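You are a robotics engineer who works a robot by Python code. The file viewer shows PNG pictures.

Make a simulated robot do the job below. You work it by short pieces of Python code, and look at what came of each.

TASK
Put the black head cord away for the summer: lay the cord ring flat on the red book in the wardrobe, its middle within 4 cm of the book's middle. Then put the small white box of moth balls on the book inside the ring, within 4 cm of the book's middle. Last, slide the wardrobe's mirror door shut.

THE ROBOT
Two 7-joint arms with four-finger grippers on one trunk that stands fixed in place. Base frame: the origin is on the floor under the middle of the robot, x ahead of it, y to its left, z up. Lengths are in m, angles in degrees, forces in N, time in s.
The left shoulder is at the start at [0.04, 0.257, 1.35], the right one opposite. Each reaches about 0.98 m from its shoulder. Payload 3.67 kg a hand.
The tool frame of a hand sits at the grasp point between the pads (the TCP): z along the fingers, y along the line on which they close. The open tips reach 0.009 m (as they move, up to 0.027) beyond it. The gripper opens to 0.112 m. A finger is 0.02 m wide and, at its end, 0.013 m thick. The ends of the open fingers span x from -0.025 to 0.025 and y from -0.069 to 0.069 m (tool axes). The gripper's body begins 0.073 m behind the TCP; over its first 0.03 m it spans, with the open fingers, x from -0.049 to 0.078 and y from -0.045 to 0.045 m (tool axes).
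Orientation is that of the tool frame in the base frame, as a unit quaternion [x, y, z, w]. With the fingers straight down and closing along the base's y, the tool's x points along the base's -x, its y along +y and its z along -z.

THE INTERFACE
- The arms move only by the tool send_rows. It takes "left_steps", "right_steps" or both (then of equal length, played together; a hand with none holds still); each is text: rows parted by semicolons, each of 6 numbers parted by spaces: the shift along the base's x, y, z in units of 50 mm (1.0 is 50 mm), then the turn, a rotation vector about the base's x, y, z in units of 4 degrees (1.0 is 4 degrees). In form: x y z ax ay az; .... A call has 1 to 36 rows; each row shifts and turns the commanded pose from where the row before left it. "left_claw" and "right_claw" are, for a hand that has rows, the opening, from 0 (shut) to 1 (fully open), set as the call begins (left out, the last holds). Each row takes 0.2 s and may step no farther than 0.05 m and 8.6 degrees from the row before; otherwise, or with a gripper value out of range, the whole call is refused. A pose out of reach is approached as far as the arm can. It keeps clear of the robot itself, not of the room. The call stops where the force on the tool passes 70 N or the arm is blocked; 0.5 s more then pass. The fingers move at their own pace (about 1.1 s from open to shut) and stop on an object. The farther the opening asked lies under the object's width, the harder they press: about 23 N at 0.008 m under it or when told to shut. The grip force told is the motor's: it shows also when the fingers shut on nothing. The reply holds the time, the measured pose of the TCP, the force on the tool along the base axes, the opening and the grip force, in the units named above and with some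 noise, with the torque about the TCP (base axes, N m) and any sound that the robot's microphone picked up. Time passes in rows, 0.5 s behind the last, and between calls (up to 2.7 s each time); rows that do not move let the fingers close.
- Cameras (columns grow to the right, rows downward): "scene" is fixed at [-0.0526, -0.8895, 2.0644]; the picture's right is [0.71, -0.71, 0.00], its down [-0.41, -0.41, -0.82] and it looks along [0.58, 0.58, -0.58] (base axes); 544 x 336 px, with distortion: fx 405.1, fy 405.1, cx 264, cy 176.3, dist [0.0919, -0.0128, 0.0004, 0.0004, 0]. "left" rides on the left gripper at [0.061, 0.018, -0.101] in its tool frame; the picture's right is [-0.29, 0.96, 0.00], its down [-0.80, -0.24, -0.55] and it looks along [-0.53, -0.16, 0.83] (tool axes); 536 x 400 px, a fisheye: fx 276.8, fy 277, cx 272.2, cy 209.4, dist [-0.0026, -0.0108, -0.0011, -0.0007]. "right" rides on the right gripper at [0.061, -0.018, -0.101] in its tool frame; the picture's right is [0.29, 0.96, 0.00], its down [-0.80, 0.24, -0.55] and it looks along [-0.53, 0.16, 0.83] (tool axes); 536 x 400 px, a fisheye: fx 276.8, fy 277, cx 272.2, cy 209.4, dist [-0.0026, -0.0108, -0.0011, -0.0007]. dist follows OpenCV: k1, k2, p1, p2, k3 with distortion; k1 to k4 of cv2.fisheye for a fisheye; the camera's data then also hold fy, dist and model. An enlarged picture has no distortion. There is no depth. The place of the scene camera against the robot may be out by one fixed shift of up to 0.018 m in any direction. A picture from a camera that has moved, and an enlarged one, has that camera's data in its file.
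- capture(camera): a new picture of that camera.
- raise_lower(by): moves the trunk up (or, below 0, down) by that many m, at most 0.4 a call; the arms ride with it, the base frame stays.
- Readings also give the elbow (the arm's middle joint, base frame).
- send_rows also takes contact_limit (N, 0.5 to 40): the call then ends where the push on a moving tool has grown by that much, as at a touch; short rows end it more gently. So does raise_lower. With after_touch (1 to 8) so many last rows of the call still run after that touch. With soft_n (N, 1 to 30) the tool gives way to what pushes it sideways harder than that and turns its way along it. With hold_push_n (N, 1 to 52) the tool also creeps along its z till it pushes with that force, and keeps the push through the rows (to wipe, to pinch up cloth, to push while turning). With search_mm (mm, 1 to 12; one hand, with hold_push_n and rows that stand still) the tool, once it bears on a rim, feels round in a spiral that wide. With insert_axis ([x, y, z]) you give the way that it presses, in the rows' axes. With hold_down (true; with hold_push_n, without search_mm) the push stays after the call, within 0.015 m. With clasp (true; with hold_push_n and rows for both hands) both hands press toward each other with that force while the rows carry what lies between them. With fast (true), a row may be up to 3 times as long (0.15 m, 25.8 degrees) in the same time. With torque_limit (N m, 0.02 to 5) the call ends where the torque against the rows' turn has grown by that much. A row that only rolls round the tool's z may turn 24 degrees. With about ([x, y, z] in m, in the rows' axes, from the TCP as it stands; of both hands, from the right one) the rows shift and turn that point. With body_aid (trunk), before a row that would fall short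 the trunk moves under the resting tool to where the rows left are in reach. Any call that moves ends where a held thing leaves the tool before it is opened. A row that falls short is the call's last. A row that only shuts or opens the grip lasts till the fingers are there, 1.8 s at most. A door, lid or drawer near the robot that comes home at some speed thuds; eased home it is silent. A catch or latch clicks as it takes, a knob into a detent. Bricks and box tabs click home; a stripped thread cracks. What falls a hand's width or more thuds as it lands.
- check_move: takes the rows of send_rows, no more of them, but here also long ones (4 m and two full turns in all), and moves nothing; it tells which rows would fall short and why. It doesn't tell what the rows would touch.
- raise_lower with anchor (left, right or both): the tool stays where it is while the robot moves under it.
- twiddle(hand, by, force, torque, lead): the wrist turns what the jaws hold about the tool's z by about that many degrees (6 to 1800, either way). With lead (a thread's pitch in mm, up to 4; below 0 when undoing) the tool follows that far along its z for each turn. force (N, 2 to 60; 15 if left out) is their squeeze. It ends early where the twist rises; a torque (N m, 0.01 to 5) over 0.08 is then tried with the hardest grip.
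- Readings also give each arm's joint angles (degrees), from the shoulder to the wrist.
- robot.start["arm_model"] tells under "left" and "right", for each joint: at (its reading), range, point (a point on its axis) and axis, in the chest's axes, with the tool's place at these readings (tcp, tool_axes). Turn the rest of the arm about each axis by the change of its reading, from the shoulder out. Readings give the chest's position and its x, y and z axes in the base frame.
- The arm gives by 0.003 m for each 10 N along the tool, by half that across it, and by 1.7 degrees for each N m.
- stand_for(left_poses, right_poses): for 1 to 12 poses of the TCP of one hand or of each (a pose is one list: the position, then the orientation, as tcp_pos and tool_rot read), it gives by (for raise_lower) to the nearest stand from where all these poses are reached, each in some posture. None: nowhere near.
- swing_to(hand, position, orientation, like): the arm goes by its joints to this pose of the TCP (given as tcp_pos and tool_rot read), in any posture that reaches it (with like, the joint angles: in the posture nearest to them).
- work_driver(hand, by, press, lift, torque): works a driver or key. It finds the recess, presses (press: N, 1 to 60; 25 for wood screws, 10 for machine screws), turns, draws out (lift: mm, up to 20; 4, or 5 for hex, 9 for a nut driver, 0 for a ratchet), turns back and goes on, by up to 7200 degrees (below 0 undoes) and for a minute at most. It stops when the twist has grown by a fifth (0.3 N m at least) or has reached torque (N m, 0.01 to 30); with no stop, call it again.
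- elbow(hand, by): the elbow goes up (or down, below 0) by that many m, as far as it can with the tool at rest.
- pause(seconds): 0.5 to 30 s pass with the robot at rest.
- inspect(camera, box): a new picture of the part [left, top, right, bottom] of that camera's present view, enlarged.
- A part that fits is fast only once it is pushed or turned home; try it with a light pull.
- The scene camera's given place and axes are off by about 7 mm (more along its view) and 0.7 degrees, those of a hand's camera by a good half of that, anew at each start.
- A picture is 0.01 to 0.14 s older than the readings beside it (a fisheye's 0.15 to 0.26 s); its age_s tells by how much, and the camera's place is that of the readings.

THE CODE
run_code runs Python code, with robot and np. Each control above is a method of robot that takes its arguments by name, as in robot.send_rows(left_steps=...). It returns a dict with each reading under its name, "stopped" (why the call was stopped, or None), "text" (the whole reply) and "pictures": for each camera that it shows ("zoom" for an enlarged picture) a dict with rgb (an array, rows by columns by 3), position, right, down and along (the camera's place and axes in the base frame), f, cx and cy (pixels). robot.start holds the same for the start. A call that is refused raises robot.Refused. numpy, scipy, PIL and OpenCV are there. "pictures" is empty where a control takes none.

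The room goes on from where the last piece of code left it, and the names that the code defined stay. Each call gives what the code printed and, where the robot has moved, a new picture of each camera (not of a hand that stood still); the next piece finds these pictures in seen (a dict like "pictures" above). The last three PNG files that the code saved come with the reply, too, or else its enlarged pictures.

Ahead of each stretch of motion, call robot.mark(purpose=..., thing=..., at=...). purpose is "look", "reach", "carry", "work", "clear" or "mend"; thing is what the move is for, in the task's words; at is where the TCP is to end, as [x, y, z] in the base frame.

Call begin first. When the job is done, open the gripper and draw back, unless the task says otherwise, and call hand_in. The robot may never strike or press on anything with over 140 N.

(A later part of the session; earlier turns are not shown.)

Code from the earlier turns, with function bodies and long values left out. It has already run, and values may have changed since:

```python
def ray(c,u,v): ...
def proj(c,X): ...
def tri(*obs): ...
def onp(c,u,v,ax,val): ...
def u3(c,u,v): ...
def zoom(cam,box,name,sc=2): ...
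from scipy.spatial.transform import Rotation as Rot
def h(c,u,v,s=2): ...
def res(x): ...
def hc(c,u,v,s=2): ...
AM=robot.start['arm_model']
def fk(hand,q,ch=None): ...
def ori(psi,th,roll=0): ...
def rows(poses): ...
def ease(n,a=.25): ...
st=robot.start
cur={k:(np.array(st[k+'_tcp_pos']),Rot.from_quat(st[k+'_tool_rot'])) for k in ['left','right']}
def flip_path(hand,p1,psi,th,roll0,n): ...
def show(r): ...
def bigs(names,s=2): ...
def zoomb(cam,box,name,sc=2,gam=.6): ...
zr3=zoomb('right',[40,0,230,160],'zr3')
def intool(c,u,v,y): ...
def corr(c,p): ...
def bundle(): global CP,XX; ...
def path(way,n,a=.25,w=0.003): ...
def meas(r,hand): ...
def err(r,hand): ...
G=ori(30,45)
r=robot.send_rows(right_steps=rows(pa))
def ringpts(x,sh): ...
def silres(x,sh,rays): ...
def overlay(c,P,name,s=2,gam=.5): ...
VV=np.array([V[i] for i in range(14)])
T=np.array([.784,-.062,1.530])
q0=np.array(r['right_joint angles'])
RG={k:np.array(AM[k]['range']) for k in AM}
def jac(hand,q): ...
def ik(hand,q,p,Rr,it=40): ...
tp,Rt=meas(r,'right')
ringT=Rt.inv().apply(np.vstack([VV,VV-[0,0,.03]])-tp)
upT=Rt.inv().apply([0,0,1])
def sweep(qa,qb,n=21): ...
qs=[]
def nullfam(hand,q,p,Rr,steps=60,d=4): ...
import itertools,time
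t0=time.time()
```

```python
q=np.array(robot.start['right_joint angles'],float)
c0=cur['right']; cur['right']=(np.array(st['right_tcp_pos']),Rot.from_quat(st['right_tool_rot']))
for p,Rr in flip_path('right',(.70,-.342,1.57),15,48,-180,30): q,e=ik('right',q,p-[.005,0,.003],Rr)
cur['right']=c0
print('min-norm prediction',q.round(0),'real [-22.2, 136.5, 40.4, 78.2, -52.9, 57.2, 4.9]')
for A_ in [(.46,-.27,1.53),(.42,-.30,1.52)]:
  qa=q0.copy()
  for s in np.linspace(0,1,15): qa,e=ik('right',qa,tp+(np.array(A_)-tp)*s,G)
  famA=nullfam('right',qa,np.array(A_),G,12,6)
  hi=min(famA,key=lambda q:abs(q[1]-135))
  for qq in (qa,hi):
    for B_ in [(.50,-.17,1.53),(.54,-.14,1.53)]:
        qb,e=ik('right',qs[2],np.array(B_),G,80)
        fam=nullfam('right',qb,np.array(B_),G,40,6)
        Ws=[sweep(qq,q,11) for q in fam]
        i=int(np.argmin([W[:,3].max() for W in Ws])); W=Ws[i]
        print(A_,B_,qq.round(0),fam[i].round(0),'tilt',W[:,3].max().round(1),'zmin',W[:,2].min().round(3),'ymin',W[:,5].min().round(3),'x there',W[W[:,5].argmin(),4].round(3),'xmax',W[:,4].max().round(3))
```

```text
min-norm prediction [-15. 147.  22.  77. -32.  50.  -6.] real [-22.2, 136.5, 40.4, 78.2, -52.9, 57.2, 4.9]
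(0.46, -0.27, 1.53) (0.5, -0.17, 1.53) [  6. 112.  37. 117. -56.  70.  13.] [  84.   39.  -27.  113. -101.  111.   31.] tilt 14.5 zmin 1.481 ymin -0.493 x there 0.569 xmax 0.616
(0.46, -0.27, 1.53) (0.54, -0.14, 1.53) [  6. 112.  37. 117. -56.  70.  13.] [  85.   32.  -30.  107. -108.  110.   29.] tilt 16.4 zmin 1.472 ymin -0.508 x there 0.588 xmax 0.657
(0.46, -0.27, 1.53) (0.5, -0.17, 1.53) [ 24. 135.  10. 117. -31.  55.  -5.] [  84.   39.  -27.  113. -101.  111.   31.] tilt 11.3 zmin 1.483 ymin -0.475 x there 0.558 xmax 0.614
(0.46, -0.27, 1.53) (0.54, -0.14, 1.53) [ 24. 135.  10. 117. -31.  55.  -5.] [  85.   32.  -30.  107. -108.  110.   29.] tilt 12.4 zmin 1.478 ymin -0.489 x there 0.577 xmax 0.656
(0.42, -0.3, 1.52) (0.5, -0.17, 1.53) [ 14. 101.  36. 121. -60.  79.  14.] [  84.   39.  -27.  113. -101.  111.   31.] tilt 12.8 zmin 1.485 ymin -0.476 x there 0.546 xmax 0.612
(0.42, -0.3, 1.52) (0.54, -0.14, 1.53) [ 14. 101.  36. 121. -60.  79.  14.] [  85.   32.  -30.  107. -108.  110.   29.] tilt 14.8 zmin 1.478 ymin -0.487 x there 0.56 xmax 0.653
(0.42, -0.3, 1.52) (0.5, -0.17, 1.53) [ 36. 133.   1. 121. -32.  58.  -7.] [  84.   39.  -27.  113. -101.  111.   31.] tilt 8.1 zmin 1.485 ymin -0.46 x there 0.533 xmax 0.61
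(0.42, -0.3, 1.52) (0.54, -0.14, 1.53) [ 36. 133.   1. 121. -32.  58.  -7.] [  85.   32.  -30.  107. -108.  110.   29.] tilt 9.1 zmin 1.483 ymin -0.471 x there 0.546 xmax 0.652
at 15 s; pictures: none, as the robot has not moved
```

```python
robot.mark(purpose='mend',thing='black head cord ring',at=[0.45,-0.27,1.53])
pa=path([cur['right'],((.45,-.27,1.53),G)],13,a=.3)
ck=robot.check_move(right_steps=rows(pa))['text'];print(ck)
assert 'every row' in ck
r=robot.send_rows(right_steps=rows(pa)); cur['right']=pa[-1]; show(r); err(r,'right')
qa=np.array(r['right_joint angles'])
for B_ in [(.48,-.19,1.53),(.50,-.17,1.53)]:
    qb,e=ik('right',qs[2],np.array(B_),G,80)
    fam=nullfam('right',qb,np.array(B_),G,50,5)
    for q in fam:
        W=sweep(qa,q,11)
        if W[:,3].max()<22: print(B_,q.round(0),'tilt',W[:,3].max().round(1),'zmin',W[:,2].min().round(3),'ymin',W[:,5].min().round(3),'x there',W[W[:,5].argmin(),4].round(3),'xmax',W[:,4].max().round(3))
```

```text
every row is in reach
stopped None
clock: 17.5
left_tcp_pos: [0.4172, 0.1066, 1.6367]
left_tool_rot: [0.0, 1.0, 0.0, 0.0]
left_wrist_force: [0.0, -0.1, 0.4]
left_ft_torque: [0.01, 0.04, -0.02]
left_finger_gap: 0.1119
left_grasp_force: 0.1
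left_joint angles: [160.1, 21.9, -116.0, 72.5, -30.5, 114.8, -131.2]
left_elbow: [0.1686, 0.3606, 1.663]
right_tcp_pos: [0.4492, -0.2671, 1.5275]
right_tool_rot: [0.892, 0.239, 0.369, -0.102]
right_wrist_force: [-0.5, 0.2, -0.6]
right_ft_torque: [0.07, 0.03, 0.0]
right_finger_gap: 0.0134
right_grasp_force: 22.7
right_joint angles: [6.7, 109.4, 39.6, 119.7, -57.9, 72.1, 15.5]
right_elbow: [0.0472, -0.5823, 1.486]
right joints allow a turn about the tool's z of: [190.0, -190.0]
trunk travel left (down, up): [-0.47, 0.044]
chest position: [0.0038, -0.0003, 1.3534]
chest axes: [[1.0, 0.0, -0.0031], [0.0, 1.0, 0.0012], [0.0031, -0.0012, 1.0]]
right meas-cmd [-0.0008  0.0029 -0.0025] [0.2941 0.1313 0.1314]
(0.48, -0.19, 1.53) [118.  63. -67. 116. -78.  86.  31.] tilt 16.7 zmin 1.512 ymin -0.455 x there 0.55 xmax 0.589
(0.48, -0.19, 1.53) [115.  62. -64. 116. -79.  87.  31.] tilt 16.4 zmin 1.511 ymin -0.456 x there 0.55 xmax 0.589
(0.48, -0.19, 1.53) [112.  62. -60. 116. -80.  89.  31.] tilt 16.0 zmin 1.51 ymin -0.456 x there 0.556 xmax 0.589
(0.48, -0.19, 1.53) [109.  61. -57. 116. -81.  90.  31.] tilt 15.7 zmin 1.509 ymin -0.458 x there 0.555 xmax 0.589
(0.48, -0.19, 1.53) [106.  60. -54. 116. -82.  92.  32.] tilt 15.4 zmin 1.507 ymin -0.459 x there 0.555 xmax 0.589
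(0.48, -0.19, 1.53) [103.  58. -50. 116. -84.  93.  32.] tilt 15.1 zmin 1.506 ymin -0.46 x there 0.555 xmax 0.59
(0.48, -0.19, 1.53) [100.  57. -47. 116. -85.  95.  32.] tilt 14.9 zmin 1.504 ymin -0.462 x there 0.554 xmax 0.59
(0.48, -0.19, 1.53) [ 98.  56. -44. 116. -86.  97.  32.] tilt 14.6 zmin 1.503 ymin -0.463 x there 0.554 xmax 0.59
(0.48, -0.19, 1.53) [ 95.  54. -40. 116. -88.  99.  32.] tilt 14.4 zmin 1.501 ymin -0.465 x there 0.554 xmax 0.591
(0.48, -0.19, 1.53) [ 93.  52. -37. 116. -89. 101.  32.] tilt 14.2 zmin 1.499 ymin -0.467 x there 0.553 xmax 0.591
(0.48, -0.19, 1.53) [ 90.  50. -34. 116. -91. 103.  32.] tilt 14.0 zmin 1.497 ymin -0.469 x there 0.553 xmax 0.591
(0.48, -0.19, 1.53) [ 88.  48. -32. 116. -93. 105.  32.] tilt 13.8 zmin 1.495 ymin -0.471 x there 0.553 xmax 0.592
(0.48, -0.19, 1.53) [ 86.  46. -29. 116. -95. 108.  32.] tilt 13.6 zmin 1.492 ymin -0.474 x there 0.553 xmax 0.593
(0.48, -0.19, 1.53) [ 85.  44. -26. 116. -96. 110.  32.] tilt 13.4 zmin 1.49 ymin -0.477 x there 0.553 xmax 0.593
(0.48, -0.19, 1.53) [124.  64. -74. 116. -76.  83.  30.] tilt 17.5 zmin 1.513 ymin -0.454 x there 0.551 xmax 0.588
(0.48, -0.19, 1.53) [127.  64. -78. 116. -75.  82.  30.] tilt 17.9 zmin 1.514 ymin -0.453 x there 0.551 xmax 0.588
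(0.48, -0.19, 1.53) [130.  64. -81. 116. -74.  81.  29.] tilt 18.3 zmin 1.514 ymin -0.452 x there 0.551 xmax 0.588
(0.48, -0.19, 1.53) [133.  65. -85. 116. -73.  80.  29.] tilt 18.7 zmin 1.515 ymin -0.452 x there 0.551 xmax 0.588
(0.48, -0.19, 1.53) [137.  65. -89. 116. -72.  79.  29.] tilt 19.1 zmin 1.516 ymin -0.451 x there 0.552 xmax 0.588
(0.48, -0.19, 1.53) [140.  65. -92. 116. -71.  77.  28.] tilt 19.6 zmin 1.516 ymin -0.45 x there 0.552 xmax 0.588
(0.48, -0.19, 1.53) [143.  65. -96. 116. -70.  76.  28.] tilt 20.0 zmin 1.517 ymin -0.449 x there 0.552 xmax 0.588
(0.48, -0.19, 1.53) [146.  64. -99. 116. -69.  75.  27.] tilt 20.5 zmin 1.517 ymin -0.448 x there 0.553 xmax 0.588
(0.48, -0.19, 1.53) [ 149.   64. -103.  116.  -68.   74.   27.] tilt 21.0 zmin 1.518 ymin -0.447 x there 0.553 xmax 0.588
(0.48, -0.19, 1.53) [ 152.   64. -106.  116.  -67.   73.   26.] tilt 21.5 zmin 1.518 ymin -0.445 x there 0.554 xmax 0.588
(0.48, -0.19, 1.53) [ 155.   63. -110.  116.  -66.   72.   26.] tilt 21.9 zmin 1.519 ymin -0.444 x there 0.554 xmax 0.588
(0.5, -0.17, 1.53) [117.  59. -69. 113. -80.  85.  31.] tilt 18.5 zmin 1.51 ymin -0.458 x there 0.557 xmax 0.608
(0.5, -0.17, 1.53) [114.  58. -65. 113. -81.  86.  32.] tilt 18.1 zmin 1.509 ymin -0.459 x there 0.556 xmax 0.608
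(0.5, -0.17, 1.53) [111.  57. -62. 113. -83.  88.  32.] tilt 17.7 zmin 1.507 ymin -0.46 x there 0.556 xmax 0.609
(0.5, -0.17, 1.53) [109.  57. -58. 113. -84.  90.  32.] tilt 17.4 zmin 1.506 ymin -0.461 x there 0.556 xmax 0.609
(0.5, -0.17, 1.53) [106.  55. -55. 113. -85.  91.  32.] tilt 17.0 zmin 1.504 ymin -0.462 x there 0.556 xmax 0.609
(0.5, -0.17, 1.53) [103.  54. -52. 113. -87.  93.  32.] tilt 16.7 zmin 1.503 ymin -0.464 x there 0.564 xmax 0.61
(0.5, -0.17, 1.53) [100.  53. -48. 113. -88.  95.  33.] tilt 16.4 zmin 1.501 ymin -0.466 x there 0.564 xmax 0.61
(0.5, -0.17, 1.53) [ 98.  52. -45. 113. -90.  97.  33.] tilt 16.1 zmin 1.499 ymin -0.468 x there 0.563 xmax 0.61
(0.5, -0.17, 1.53) [ 95.  50. -42. 113. -91.  99.  33.] tilt 15.8 zmin 1.497 ymin -0.47 x there 0.563 xmax 0.611
(0.5, -0.17, 1.53) [ 93.  48. -39. 113. -93. 101.  32.] tilt 15.6 zmin 1.495 ymin -0.472 x there 0.563 xmax 0.611
(0.5, -0.17, 1.53) [ 91.  46. -36. 113. -95. 103.  32.] tilt 15.3 zmin 1.493 ymin -0.475 x there 0.563 xmax 0.612
(0.5, -0.17, 1.53) [ 89.  44. -33. 113. -96. 105.  32.] tilt 15.1 zmin 1.49 ymin -0.477 x there 0.563 xmax 0.613
(0.5, -0.17, 1.53) [ 87.  42. -31. 113. -98. 108.  32.] tilt 14.8 zmin 1.487 ymin -0.48 x there 0.563 xmax 0.613
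(0.5, -0.17, 1.53) [  85.   40.  -28.  113. -100.  110.   31.] tilt 14.6 zmin 1.485 ymin -0.483 x there 0.563 xmax 0.614
(0.5, -0.17, 1.53) [123.  60. -76. 113. -78.  82.  31.] tilt 19.3 zmin 1.512 ymin -0.456 x there 0.557 xmax 0.608
(0.5, -0.17, 1.53) [126.  60. -79. 113. -77.  81.  31.] tilt 19.8 zmin 1.512 ymin -0.455 x there 0.558 xmax 0.608
(0.5, -0.17, 1.53) [130.  60. -83. 113. -76.  79.  30.] tilt 20.2 zmin 1.513 ymin -0.454 x there 0.558 xmax 0.608
(0.5, -0.17, 1.53) [133.  61. -86. 113. -75.  78.  30.] tilt 20.7 zmin 1.514 ymin -0.453 x there 0.558 xmax 0.608
(0.5, -0.17, 1.53) [136.  61. -90. 113. -73.  77.  30.] tilt 21.2 zmin 1.515 ymin -0.452 x there 0.559 xmax 0.608
(0.5, -0.17, 1.53) [139.  61. -93. 113. -72.  76.  29.] tilt 21.7 zmin 1.515 ymin -0.451 x there 0.559 xmax 0.608
at 18 s; pictures: scene, right
```

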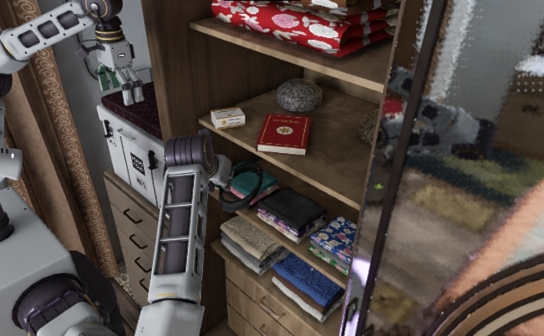

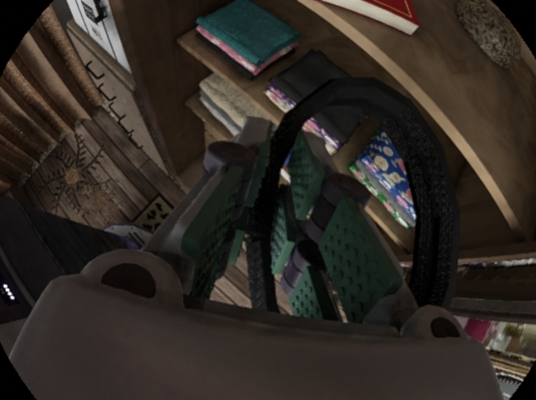

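```python
zd1=zoomb('right',[420,220,536,350],'zd1',gam=.5)
robot.mark(purpose='mend',thing='black head cord ring',at=[0.50,-0.17,1.53])
try:
    r=robot.swing_to(hand='right',position=[.50,-.17,1.53],orientation=list(G.as_quat()),like=[103,54,-52,113,-87,93,32]); show(r)
    cur['right']=(np.array([.50,-.17,1.53]),G); err(r,'right')
except robot.Refused as e: print('refused',e)
```

```text
refused it found no way there; nothing moved
at 18 s; pictures: scene, zd1.png
```

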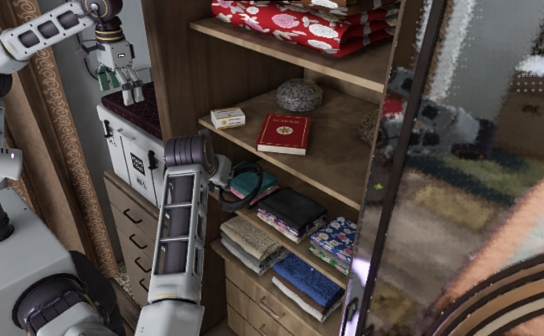

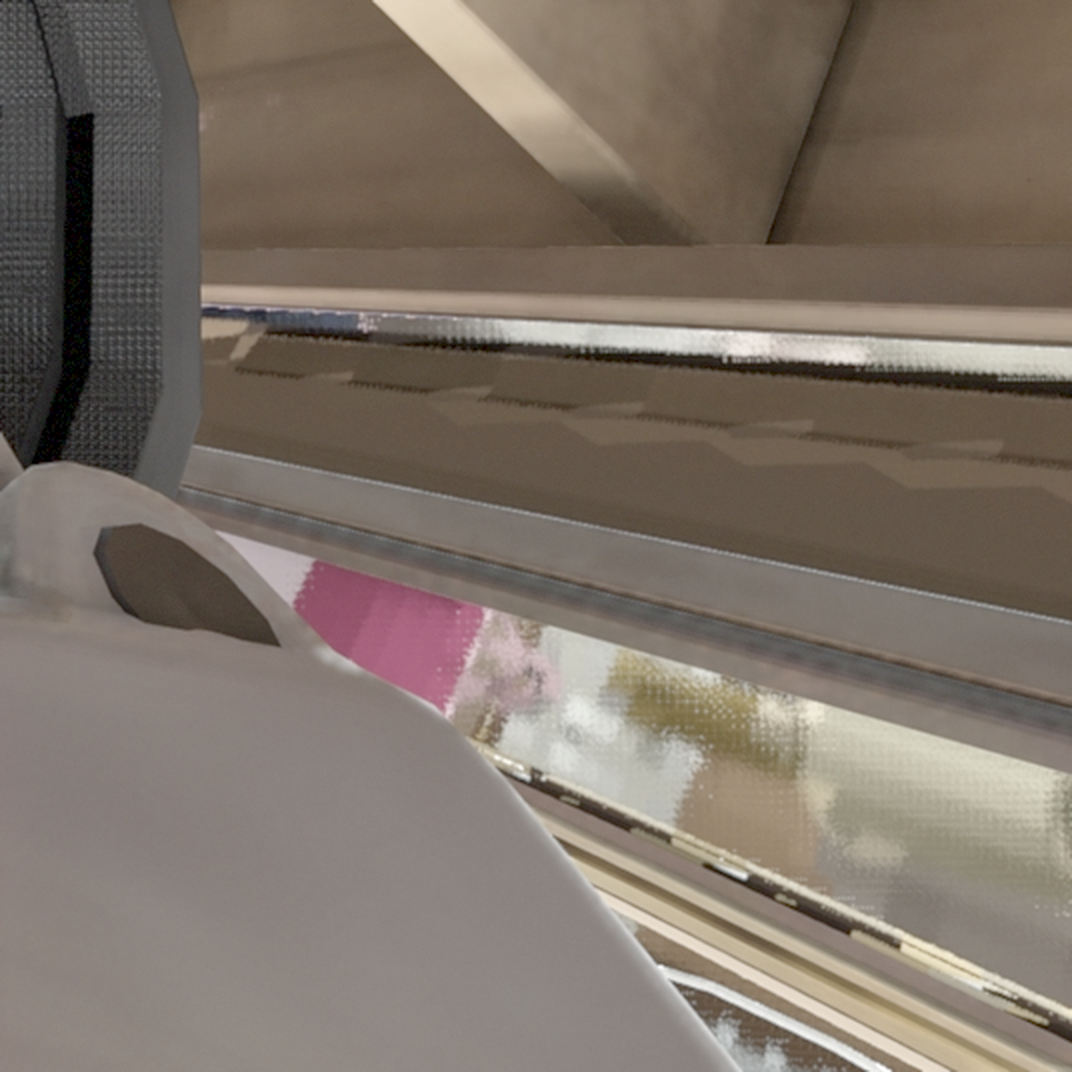

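```python
A_=np.array(r['right_tcp_pos']); cands=[]
def segd(P,a,b):
    t=np.clip((P-a)@(b-a)/max((b-a)@(b-a),1e-9),0,1); return np.linalg.norm(P-(a+np.outer(t,b-a)),axis=1)
for B_ in [(.45,-.27,1.53),(.47,-.24,1.53),(.47,-.28,1.50),(.44,-.30,1.50),(.50,-.25,1.53),(.50,-.17,1.53)]:
    B_=np.array(B_); qb,e=ik('right',[103,54,-52,113,-87,93,32],B_,G,80)
    fam=nullfam('right',qb,B_,G,30,6)
    for q in fam[::3]:
        W=sweep(qa,q,11)
        if W[:,3].max()<17:
            cands.append((B_,q,W)); print(len(cands)-1,B_,q.round(0),'tilt',W[:,3].max().round(1),'dev',segd(W[:,:3],A_,B_).max().round(3),'zmin',W[:,2].min().round(3),'ymin',W[:,5].min().round(3),'x there',W[W[:,5].argmin(),4].round(3))
```

```text
0 [ 0.45 -0.27  1.53] [ 96.  70. -40. 118. -77.  95.  24.] tilt 9.8 dev 0.089 zmin 1.514 ymin -0.464 x there 0.54
1 [ 0.45 -0.27  1.53] [ 86.  64. -28. 118. -82. 101.  25.] tilt 9.3 dev 0.093 zmin 1.511 ymin -0.468 x there 0.539
2 [ 0.45 -0.27  1.53] [ 79.  56. -18. 118. -87. 109.  26.] tilt 9.1 dev 0.101 zmin 1.506 ymin -0.475 x there 0.538
3 [ 0.45 -0.27  1.53] [111.  74. -57. 118. -73.  90.  22.] tilt 10.9 dev 0.088 zmin 1.516 ymin -0.463 x there 0.538
4 [ 0.45 -0.27  1.53] [123.  75. -70. 118. -71.  87.  21.] tilt 11.9 dev 0.089 zmin 1.516 ymin -0.463 x there 0.539
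5 [ 0.45 -0.27  1.53] [135.  76. -83. 118. -69.  85.  21.] tilt 13.0 dev 0.089 zmin 1.516 ymin -0.463 x there 0.54
6 [ 0.45 -0.27  1.53] [147.  76. -96. 118. -67.  82.  20.] tilt 14.3 dev 0.089 zmin 1.516 ymin -0.462 x there 0.541
7 [ 0.45 -0.27  1.53] [ 159.   76. -109.  118.  -65.   80.   18.] tilt 15.7 dev 0.086 zmin 1.516 ymin -0.459 x there 0.54
8 [ 0.47 -0.24  1.53] [ 97.  64. -43. 117. -81.  95.  27.] tilt 11.9 dev 0.093 zmin 1.509 ymin -0.466 x there 0.546
9 [ 0.47 -0.24  1.53] [ 88.  58. -31. 117. -86. 102.  27.] tilt 11.2 dev 0.098 zmin 1.505 ymin -0.471 x there 0.545
10 [ 0.47 -0.24  1.53] [ 81.  50. -21. 117. -92. 110.  27.] tilt 10.8 dev 0.107 zmin 1.498 ymin -0.478 x there 0.544
11 [ 0.47 -0.24  1.53] [111.  69. -59. 117. -76.  89.  25.] tilt 13.1 dev 0.09 zmin 1.513 ymin -0.462 x there 0.548
12 [ 0.47 -0.24  1.53] [123.  71. -72. 117. -74.  85.  24.] tilt 14.2 dev 0.089 zmin 1.514 ymin -0.46 x there 0.549
13 [ 0.47 -0.24  1.53] [135.  71. -85. 117. -71.  82.  23.] tilt 15.5 dev 0.087 zmin 1.515 ymin -0.458 x there 0.55
14 [ 0.47 -0.24  1.53] [146.  71. -98. 117. -68.  79.  22.] tilt 16.9 dev 0.084 zmin 1.516 ymin -0.456 x there 0.546
15 [ 0.47 -0.28  1.5 ] [ 92.  73. -41. 119. -79.  90.  21.] tilt 8.2 dev 0.081 zmin 1.495 ymin -0.465 x there 0.55
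16 [ 0.47 -0.28  1.5 ] [ 81.  69. -29. 119. -82.  96.  21.] tilt 7.6 dev 0.083 zmin 1.493 ymin -0.467 x there 0.549
17 [ 0.47 -0.28  1.5 ] [ 74.  61. -18. 119. -87. 103.  22.] tilt 7.3 dev 0.089 zmin 1.49 ymin -0.473 x there 0.547
18 [ 0.47 -0.28  1.5 ] [ 99.  75. -50. 119. -77.  88.  20.] tilt 8.8 dev 0.081 zmin 1.496 ymin -0.464 x there 0.55
19 [ 0.47 -0.28  1.5 ] [111.  77. -63. 119. -75.  85.  19.] tilt 9.8 dev 0.083 zmin 1.497 ymin -0.464 x there 0.546
20 [ 0.47 -0.28  1.5 ] [123.  78. -76. 119. -73.  83.  19.] tilt 10.9 dev 0.084 zmin 1.497 ymin -0.466 x there 0.546
21 [ 0.47 -0.28  1.5 ] [135.  79. -89. 119. -71.  81.  18.] tilt 12.0 dev 0.085 zmin 1.497 ymin -0.466 x there 0.547
22 [ 0.47 -0.28  1.5 ] [ 147.   78. -102.  119.  -69.   79.   17.] tilt 13.3 dev 0.085 zmin 1.497 ymin -0.465 x there 0.548
23 [ 0.47 -0.28  1.5 ] [ 159.   77. -115.  119.  -67.   76.   16.] tilt 14.8 dev 0.083 zmin 1.497 ymin -0.463 x there 0.55
24 [ 0.44 -0.3   1.5 ] [ 91.  80. -39. 122. -74.  90.  19.] tilt 6.1 dev 0.053 zmin 1.499 ymin -0.46 x there 0.535
25 [ 0.44 -0.3   1.5 ] [ 80.  76. -26. 122. -76.  94.  20.] tilt 5.6 dev 0.052 zmin 1.498 ymin -0.459 x there 0.535
26 [ 0.44 -0.3   1.5 ] [ 71.  69. -15. 122. -81. 100.  21.] tilt 5.4 dev 0.056 zmin 1.496 ymin -0.463 x there 0.534
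27 [ 0.44 -0.3   1.5 ] [ 67.  59.  -6. 122. -87. 109.  22.] tilt 5.7 dev 0.065 zmin 1.491 ymin -0.472 x there 0.531
28 [ 0.44 -0.3   1.5 ] [107.  82. -56. 122. -71.  87.  18.] tilt 7.3 dev 0.056 zmin 1.499 ymin -0.463 x there 0.535
29 [ 0.44 -0.3   1.5 ] [119.  83. -69. 122. -70.  85.  17.] tilt 8.3 dev 0.059 zmin 1.499 ymin -0.465 x there 0.535
30 [ 0.44 -0.3   1.5 ] [132.  83. -82. 122. -69.  84.  17.] tilt 9.3 dev 0.061 zmin 1.498 ymin -0.467 x there 0.535
31 [ 0.44 -0.3   1.5 ] [144.  83. -95. 122. -68.  83.  16.] tilt 10.4 dev 0.064 zmin 1.498 ymin -0.469 x there 0.533
32 [ 0.44 -0.3   1.5 ] [ 156.   83. -108.  122.  -67.   82.   16.] tilt 11.5 dev 0.066 zmin 1.498 ymin -0.47 x there 0.534
33 [ 0.5  -0.25  1.53] [ 97.  63. -44. 112. -84.  95.  23.] tilt 12.3 dev 0.104 zmin 1.508 ymin -0.477 x there 0.557
34 [ 0.5  -0.25  1.53] [ 88.  57. -32. 112. -89. 101.  23.] tilt 11.5 dev 0.111 zmin 1.504 ymin -0.482 x there 0.555
35 [ 0.5  -0.25  1.53] [ 81.  49. -22. 112. -95. 109.  23.] tilt 10.9 dev 0.121 zmin 1.498 ymin -0.491 x there 0.563
36 [ 0.5  -0.25  1.53] [107.  66. -57. 112. -79.  89.  22.] tilt 13.3 dev 0.101 zmin 1.51 ymin -0.473 x there 0.558
37 [ 0.5  -0.25  1.53] [118.  69. -70. 112. -76.  85.  21.] tilt 14.4 dev 0.099 zmin 1.512 ymin -0.471 x there 0.559
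38 [ 0.5  -0.25  1.53] [129.  70. -82. 112. -73.  82.  20.] tilt 15.8 dev 0.097 zmin 1.512 ymin -0.468 x there 0.56
39 [ 0.5  -0.17  1.53] [100.  53. -48. 113. -88.  95.  33.] tilt 16.4 dev 0.098 zmin 1.501 ymin -0.466 x there 0.564
40 [ 0.5  -0.17  1.53] [ 91.  47. -37. 113. -94. 103.  32.] tilt 15.4 dev 0.106 zmin 1.493 ymin -0.474 x there 0.563
41 [ 0.5  -0.17  1.53] [  84.   39.  -27.  113. -101.  111.   31.] tilt 14.5 dev 0.117 zmin 1.484 ymin -0.484 x there 0.563
at 18 s; pictures: none, as the robot has not moved
```

```python
for i in (9,1,16,26,25):
    B_,q,W=cands[i]
    robot.mark(purpose='mend',thing='black head cord ring',at=[float(v) for v in B_])
    try:
        r=robot.swing_to(hand='right',position=[float(v) for v in B_],orientation=[float(v) for v in G.as_quat()],like=[float(v) for v in q]); print(i); show(r)
        cur['right']=(B_,G); err(r,'right'); break
    except robot.Refused as e: print(i,'refused',e)
```

```text
9
stopped None
clock: 19.4
left_tcp_pos: [0.4169, 0.1064, 1.6368]
left_tool_rot: [0.0, 1.0, 0.0, 0.0]
left_wrist_force: [1.2, 0.2, -0.4]
left_ft_torque: [0.0, -0.01, -0.02]
left_finger_gap: 0.1119
left_grasp_force: 0.0
left_joint angles: [160.1, 21.9, -116.0, 72.4, -30.5, 114.9, -131.1]
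left_elbow: [0.1662, 0.3604, 1.6615]
right_tcp_pos: [0.469, -0.24, 1.5311]
right_tool_rot: [0.892, 0.238, 0.371, -0.099]
right_wrist_force: [0.0, 0.0, -1.6]
right_ft_torque: [0.06, 0.04, 0.02]
right_finger_gap: 0.0132
right_grasp_force: 22.4
right_joint angles: [15.9, 127.0, 23.2, 117.8, -43.5, 57.7, 7.6]
right_elbow: [0.0094, -0.531, 1.5694]
trunk travel left (down, up): [-0.47, 0.044]
chest position: [0.0036, -0.0002, 1.3531]
chest axes: [[1.0, 0.0, -0.0029], [0.0, 1.0, 0.0011], [0.0029, -0.0011, 1.0]]
right meas-cmd [-0.001   0.      0.0011] [ 0.0844 -0.1442 -0.1207]
at 19 s; pictures: scene, right
```

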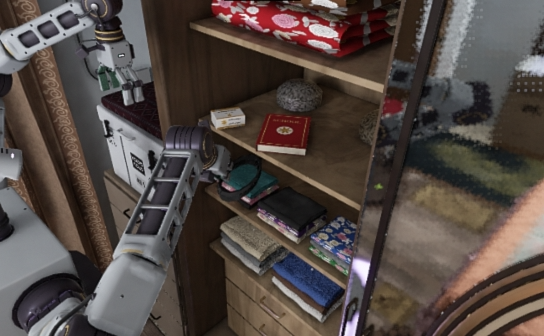

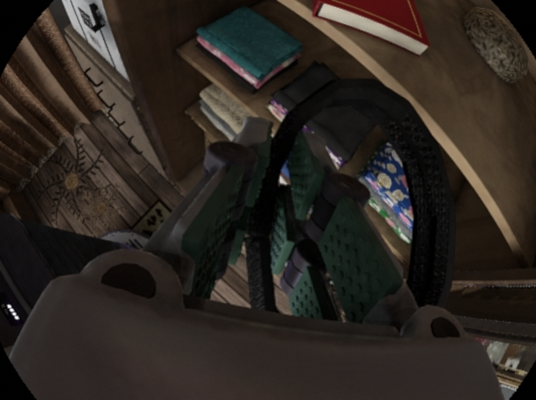

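```python
qa=np.array(r['right_joint angles']); A_=np.array(r['right_tcp_pos'])
for C_ in [(.42,-.33,1.48),(.40,-.34,1.47),(.38,-.35,1.46),(.37,-.33,1.44)]:
    C_=np.array(C_); q=qa.copy()
    for s in np.linspace(0,1,15): q,e=ik('right',q,A_+(C_-A_)*s,G)
    print(C_,'min-norm',q.round(0))
    fam=nullfam('right',q,C_,G,45,6)
    fam.sort(key=lambda q:-fk('right',q)[2][3][2])
    for q in fam[::7]: print('   ',q.round(0),fk('right',q)[2][3])
```

```text
[ 0.42 -0.33  1.48] min-norm [ 47. 110.  -5. 125. -54.  69.   4.]
    [ 38. 144. -12. 125. -19.  51. -24.] [-0.1086 -0.4707  1.5878]
    [ 44. 121.  -7. 125. -45.  62.  -3.] [-0.0609 -0.5595  1.4999]
    [ 57.  93.  -9. 125. -66.  82.  12.] [ 0.0436 -0.6074  1.3854]
    [ 87.  91. -37. 125. -68.  85.  13.] [ 0.0559 -0.608   1.3746]
    [116.  91. -67. 125. -68.  85.  13.] [ 0.0578 -0.608   1.3729]
    [146.  90. -97. 125. -68.  85.  13.] [ 0.0589 -0.608   1.372 ]
[ 0.4  -0.34  1.47] min-norm [ 58. 112. -16. 128. -53.  70.   2.]
    [ 44. 142. -16. 128. -23.  53. -23.] [-0.1265 -0.482   1.5644]
    [ 54. 119. -15. 128. -47.  65.  -2.] [-0.0732 -0.5682  1.4705]
    [ 80.  99. -33. 128. -63.  80.   9.] [ 0.0075 -0.6062  1.3828]
    [111.  95. -61. 128. -66.  85.  11.] [ 0.03   -0.6089  1.363 ]
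    [141.  95. -90. 128. -67.  87.  12.] [ 0.0421 -0.6092  1.3529]
[ 0.38 -0.35  1.46] min-norm [ 67. 116. -25. 130. -50.  69.  -1.]
    [ 50. 141. -20. 130. -25.  55. -23.] [-0.1456 -0.4858  1.5437]
    [ 64. 119. -23. 130. -47.  67.  -3.] [-0.0905 -0.5696  1.4473]
    [ 94. 103. -45. 130. -61.  81.   7.] [-0.0171 -0.6041  1.3687]
    [124.  99. -73. 130. -65.  86.  10.] [ 0.0129 -0.6082  1.343 ]
    [ 155.   99. -102.  130.  -67.   90.   12.] [ 0.0353 -0.6084  1.3257]
[ 0.37 -0.33  1.44] min-norm [ 68. 118. -27. 135. -50.  66.   0.]
    [ 52. 143. -21. 135. -24.  52. -22.] [-0.1565 -0.4784  1.5416]
    [ 65. 121. -25. 135. -47.  64.  -2.] [-0.1038 -0.5637  1.4474]
    [ 95. 105. -48. 135. -61.  78.   9.] [-0.0297 -0.602   1.3653]
    [126. 101. -75. 135. -65.  84.  12.] [ 0.0046 -0.6072  1.3351]
    [ 156.  101. -103.  135.  -68.   89.   14.] [ 0.0317 -0.6073  1.3137]
at 19 s; pictures: none, as the robot has not moved
```

```python
C_=np.array([.40,-.34,1.47])
robot.mark(purpose='mend',thing='black head cord ring',at=[0.40,-0.34,1.47])
pa=path([cur['right'],(C_,G)],6,a=.4)
ck=robot.check_move(right_steps=rows(pa))['text'];print(ck)
assert 'every row' in ck
r=robot.send_rows(right_steps=rows(pa)); cur['right']=pa[-1]; print(r['right_joint angles'],r['right_elbow'])
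r=robot.elbow(hand='right',by=float(1.36-r['right_elbow'][2])); show(r); err(r,'right')
T=np.array([.784,-.060,1.530])
pa=path([cur['right'],((.58,-.20,1.528),G),(T,G)],20,a=.3)
print(robot.check_move(right_steps=rows(pa))['text'])
```

```text
every row is in reach
[59.4, 113.7, -17.5, 129.0, -51.6, 68.5, 1.7] [-0.0602, -0.5813, 1.4449]
stopped None
clock: 23.9
left_tcp_pos: [0.4165, 0.104, 1.6382]
left_tool_rot: [0.0, 1.0, 0.0, 0.0]
left_wrist_force: [0.6, -0.2, 0.4]
left_ft_torque: [0.01, 0.04, 0.02]
left_finger_gap: 0.1119
left_grasp_force: 0.1
left_joint angles: [160.1, 21.6, -115.9, 71.7, -30.5, 115.3, -131.4]
left_elbow: [0.1679, 0.3592, 1.6638]
right_tcp_pos: [0.3985, -0.3403, 1.4723]
right_tool_rot: [0.892, 0.239, 0.37, -0.1]
right_wrist_force: [0.4, 0.1, -1.0]
right_ft_torque: [0.04, 0.07, 0.01]
right_finger_gap: 0.0127
right_grasp_force: 22.5
right_joint angles: [97.4, 96.5, -47.3, 128.3, -64.3, 83.4, 11.1]
right_elbow: [0.0186, -0.6069, 1.3648]
trunk travel left (down, up): [-0.47, 0.044]
chest position: [0.0034, -0.0021, 1.3509]
chest axes: [[1.0, 0.0, -0.0029], [0.0, 1.0, 0.0016], [0.0029, -0.0016, 1.0]]
right meas-cmd [-0.0015 -0.0003  0.0023] [ 0.1169 -0.0259  0.0353]
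every row is in reach
at 24 s; pictures: scene, right
```

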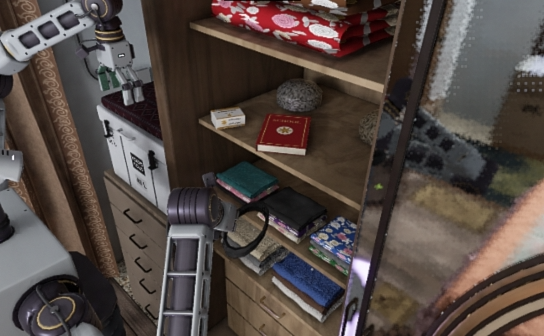

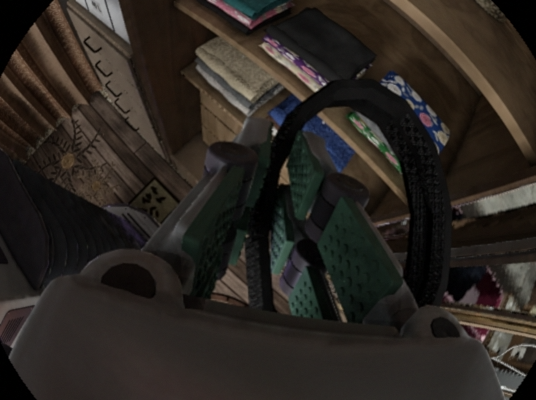

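```python
zd2=zoomb('right',[400,170,536,310],'zd2',gam=.5)
robot.mark(purpose='carry',thing='black head cord ring',at=[0.781,-0.06,1.508])
r=robot.send_rows(right_steps=rows(pa)); cur['right']=pa[-1]; show(r); err(r,'right')
zs8=zoomb('scene',[230,85,350,175],'zs8',gam=.7)
zr8=zoomb('right',[170,30,500,330],'zr8',gam=.5)
```

```text
stopped None
clock: 29.1
left_tcp_pos: [0.4178, 0.1068, 1.6369]
left_tool_rot: [0.0, 1.0, 0.0, 0.0]
left_wrist_force: [-0.3, -0.7, -0.1]
left_ft_torque: [-0.01, 0.0, 0.01]
left_finger_gap: 0.1119
left_grasp_force: 0.1
left_joint angles: [161.4, 21.2, -117.7, 72.0, -29.2, 114.8, -132.1]
left_elbow: [0.1647, 0.357, 1.6634]
right_tcp_pos: [0.784, -0.0594, 1.5301]
right_tool_rot: [0.892, 0.239, 0.37, -0.1]
right_wrist_force: [-0.1, 0.4, -0.3]
right_ft_torque: [0.08, 0.06, 0.01]
right_finger_gap: 0.0124
right_grasp_force: 23.2
right_joint angles: [107.2, 16.2, -64.1, 53.7, -101.7, 79.5, 8.3]
right_elbow: [0.3669, -0.3292, 1.4623]
right joints allow a turn about the tool's z of: [160.0, -180.0]
trunk travel left (down, up): [-0.466, 0.047]
chest position: [0.0062, 0.0002, 1.3507]
chest axes: [[1.0, 0.0, -0.0049], [0.0, 1.0, 0.0001], [0.0049, -0.0001, 1.0]]
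right meas-cmd [0.     0.0006 0.0001] [ 0.1169 -0.0259  0.0353]
at 29 s; pictures: scene, right, zd2.png, zs8.png, zr8.png
```

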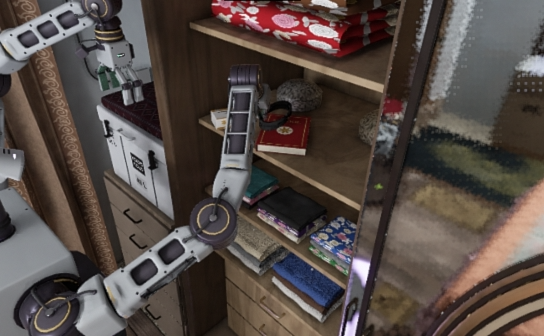

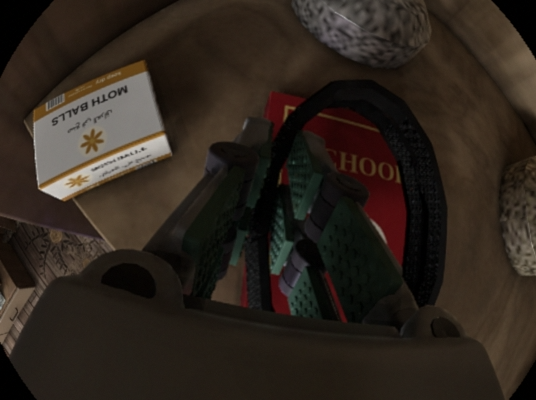

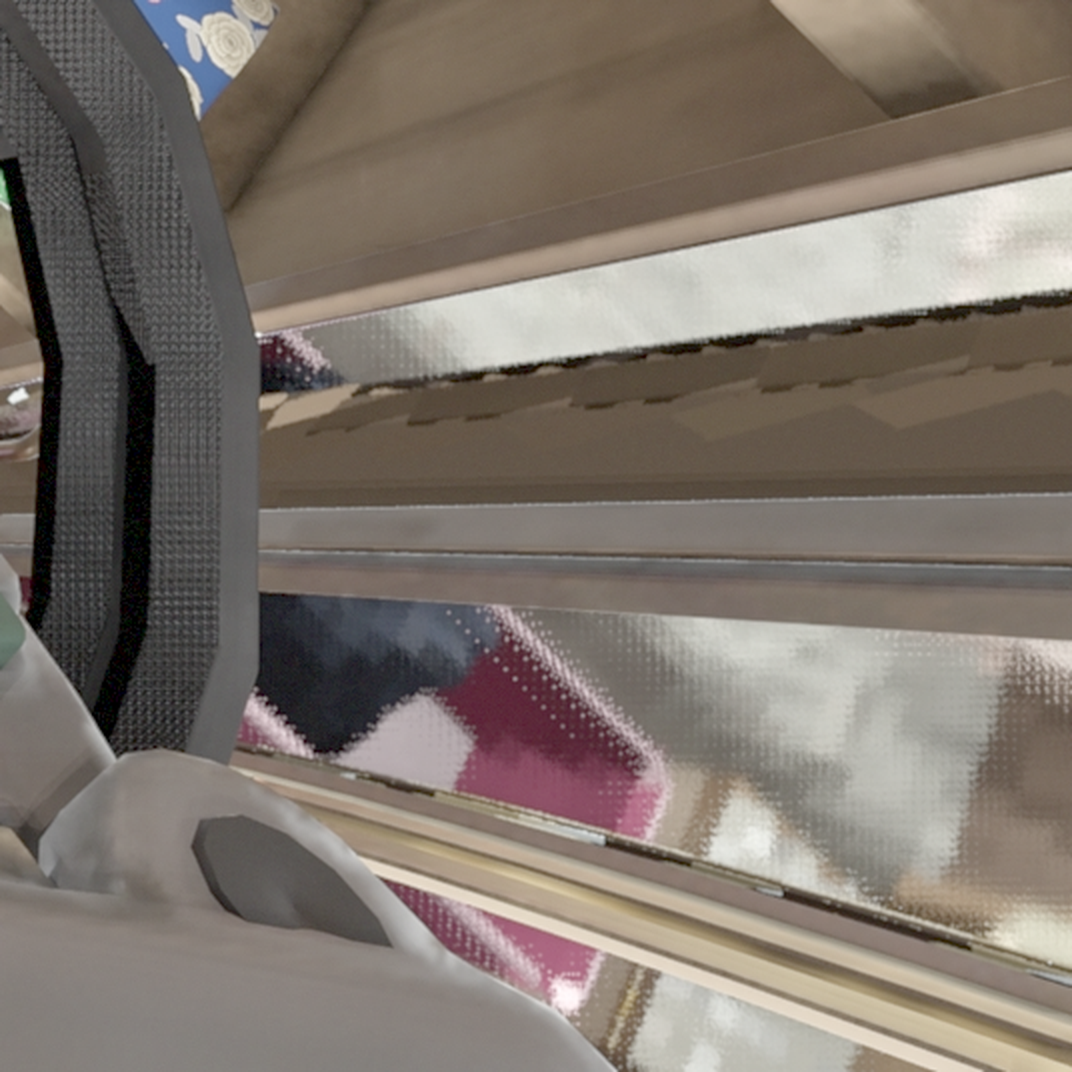

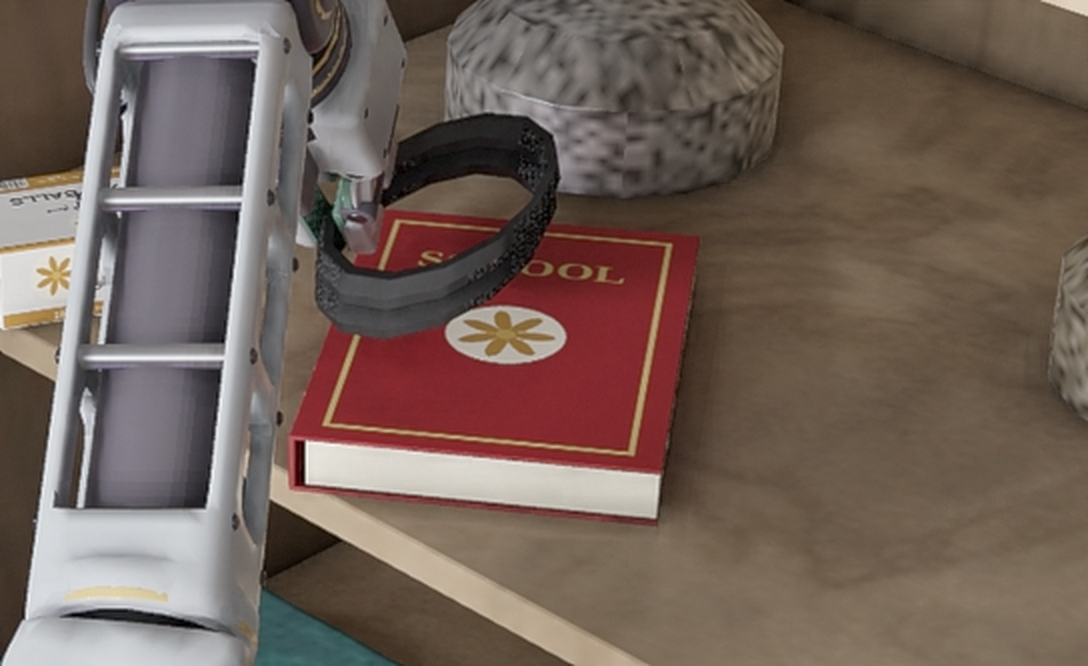

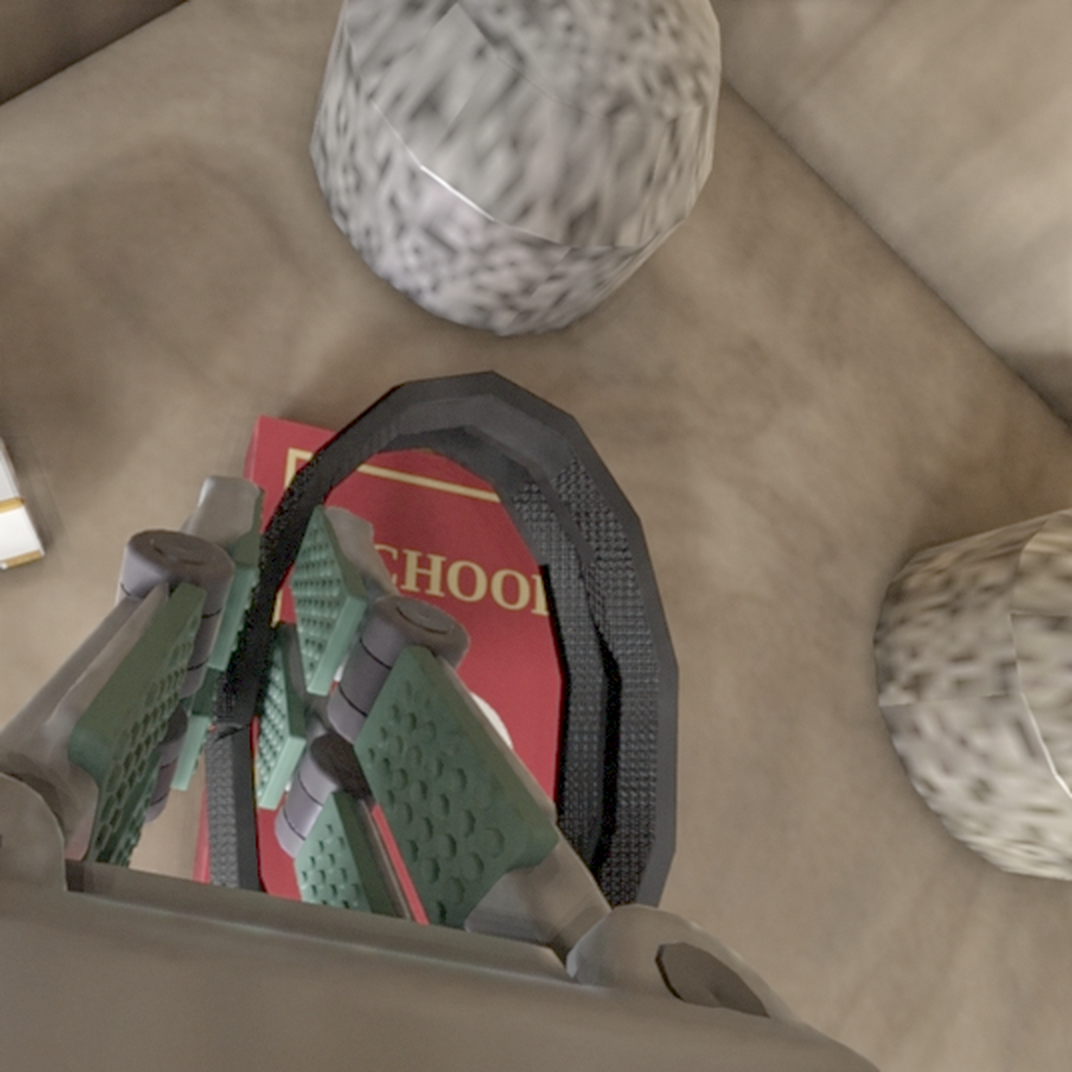

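```python
print('bk4',onp(*hc(zr8,260,416),2,1.467),tri(hc(zr8,260,416),hc(zc,643,194),hc(zr3,608,502)))
for a,b in [((400,397),(468,122)),((487,392),(520,122)),((562,432),(545,140)),((622,525),(549,178)),((660,670),(531,210)),((660,825),(497,240))]:
    print(tri(hc(zr8,*a),hc(zs8,*b)))
zr9=zoomb('right',[20,45,190,215],'zr9',gam=.6)
```

```text
bk4 [ 0.8664 -0.0025  1.467 ] (array([ 0.8665, -0.0021,  1.4663]), [0.0004, 0.0005, 0.0001])
(array([ 0.8779, -0.0414,  1.5145]), [0.0067, 0.0067])
(array([ 0.8988, -0.0569,  1.5141]), [0.0046, 0.0046])
(array([ 0.8959, -0.079 ,  1.5177]), [0.0004, 0.0004])
(array([ 0.8751, -0.1048,  1.5204]), [0.0066, 0.0066])
(array([ 0.8402, -0.1285,  1.5272]), [0.0096, 0.0096])
(array([ 0.8061, -0.1431,  1.5309]), [0.0116, 0.0116])
at 29 s; pictures: zr9.png
```

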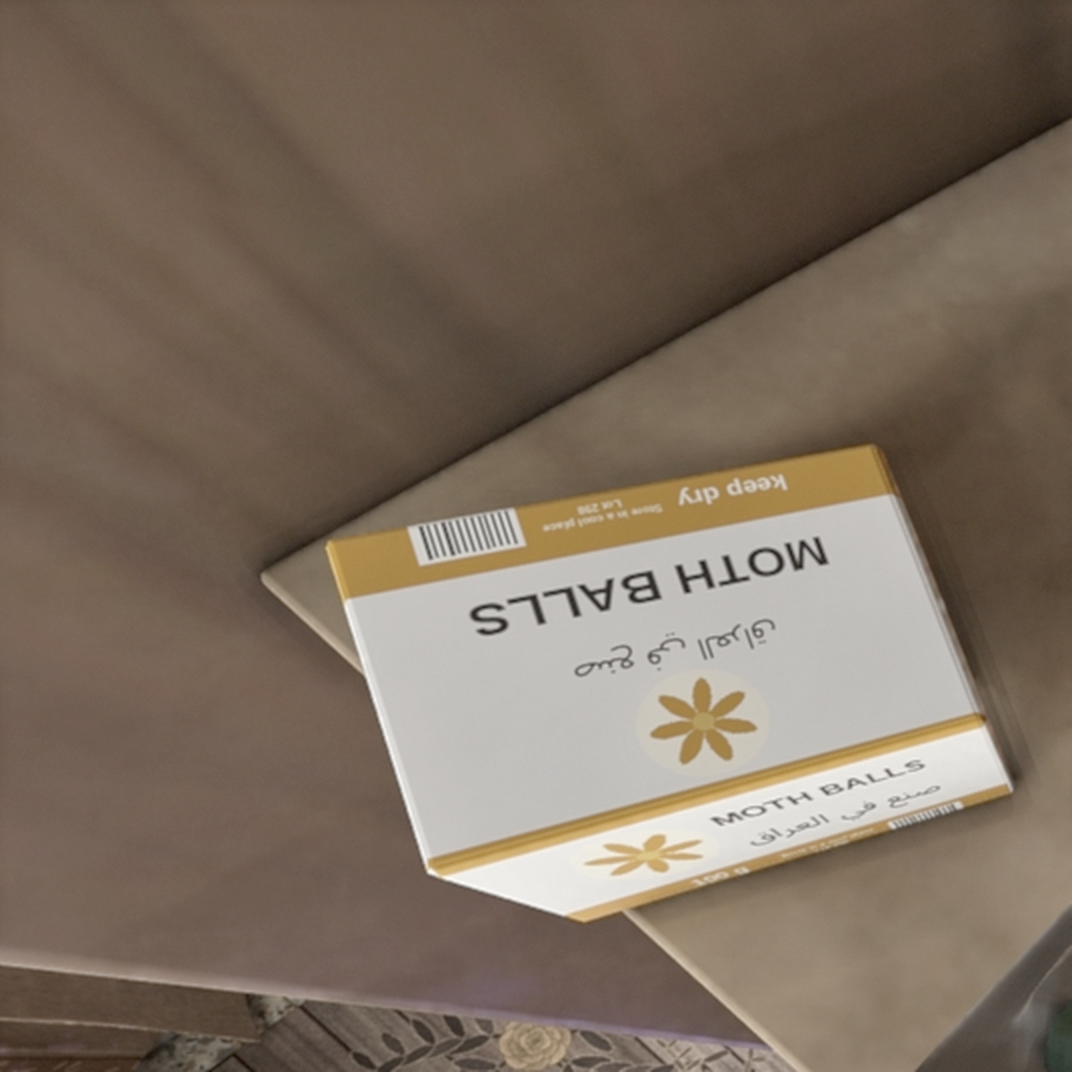

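```python
p0=cur['right'][0]
pa=[(p0,G)]+[(np.array([.782,-.061,z]),G) for z in (1.525,1.520,1.516,1.513,1.510,1.508,1.506)]
r=robot.send_rows(right_steps=rows(pa),contact_limit=2.5); cur['right']=pa[-1]; show(r); err(r,'right')
zs8=zoomb('scene',[230,85,350,175],'zs8',gam=.7)
```

```text
stopped None
clock: 30.8
left_tcp_pos: [0.4178, 0.1071, 1.6369]
left_tool_rot: [0.0, 1.0, 0.0, 0.0]
left_wrist_force: [-0.8, 0.1, 0.8]
left_ft_torque: [-0.03, 0.02, 0.04]
left_finger_gap: 0.1119
left_grasp_force: 0.1
left_joint angles: [161.5, 21.2, -117.7, 72.0, -29.2, 114.8, -132.1]
left_elbow: [0.1647, 0.357, 1.6634]
right_tcp_pos: [0.7817, -0.0611, 1.506]
right_tool_rot: [0.892, 0.239, 0.37, -0.1]
right_wrist_force: [-0.2, -0.5, -0.8]
right_ft_torque: [0.05, 0.05, 0.02]
right_finger_gap: 0.0124
right_grasp_force: 22.8
right_joint angles: [104.7, 18.7, -64.6, 58.8, -102.3, 78.2, 10.4]
right_elbow: [0.3693, -0.3442, 1.448]
right joints allow a turn about the tool's z of: [160.0, -180.0]
trunk travel left (down, up): [-0.466, 0.047]
chest position: [0.0062, 0.0004, 1.3507]
chest axes: [[1.0, 0.0, -0.0049], [0.0, 1.0, 0.0], [0.0049, 0.0, 1.0]]
right meas-cmd [-0.0003 -0.0001  0.    ] [ 0.1169 -0.0259  0.0353]
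at 31 s; pictures: scene, right, zs8.png
```

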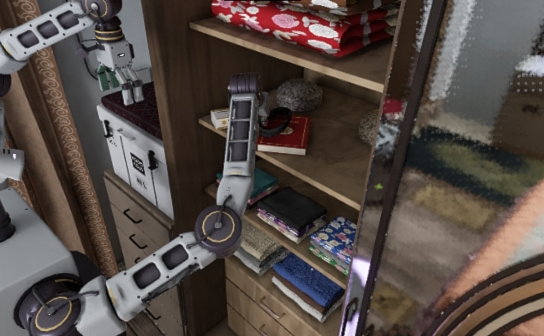

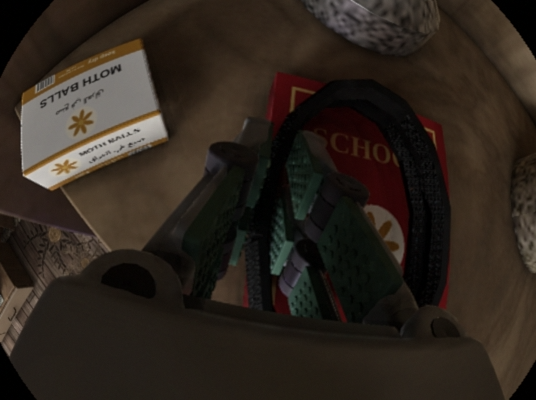

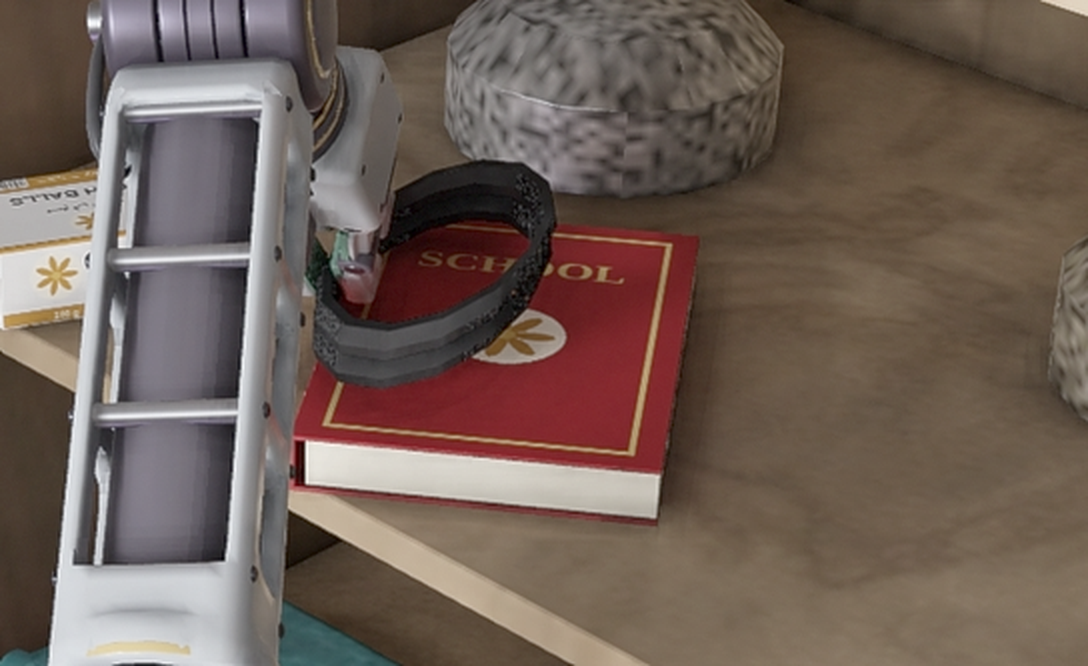

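```python
p0=cur['right'][0]
pa=[(p0,G)]+[(p0-[0,0,d],G) for d in (.001,.002,.002,.002,.002)]
r=robot.send_rows(right_steps=rows(pa),right_claw=0.19); cur['right']=pa[-1]; print(r['stopped'],r['right_tcp_pos'],r['right_wrist_force'],r['right_finger_gap'],r['right_grasp_force'])
zs8=zoomb('scene',[230,85,350,175],'zs8',gam=.7)
```

```text
None [0.7821, -0.0608, 1.5036] [-0.4, -0.2, 0.7] 0.0218 0.1
at 32 s; pictures: scene, right, zs8.png
```

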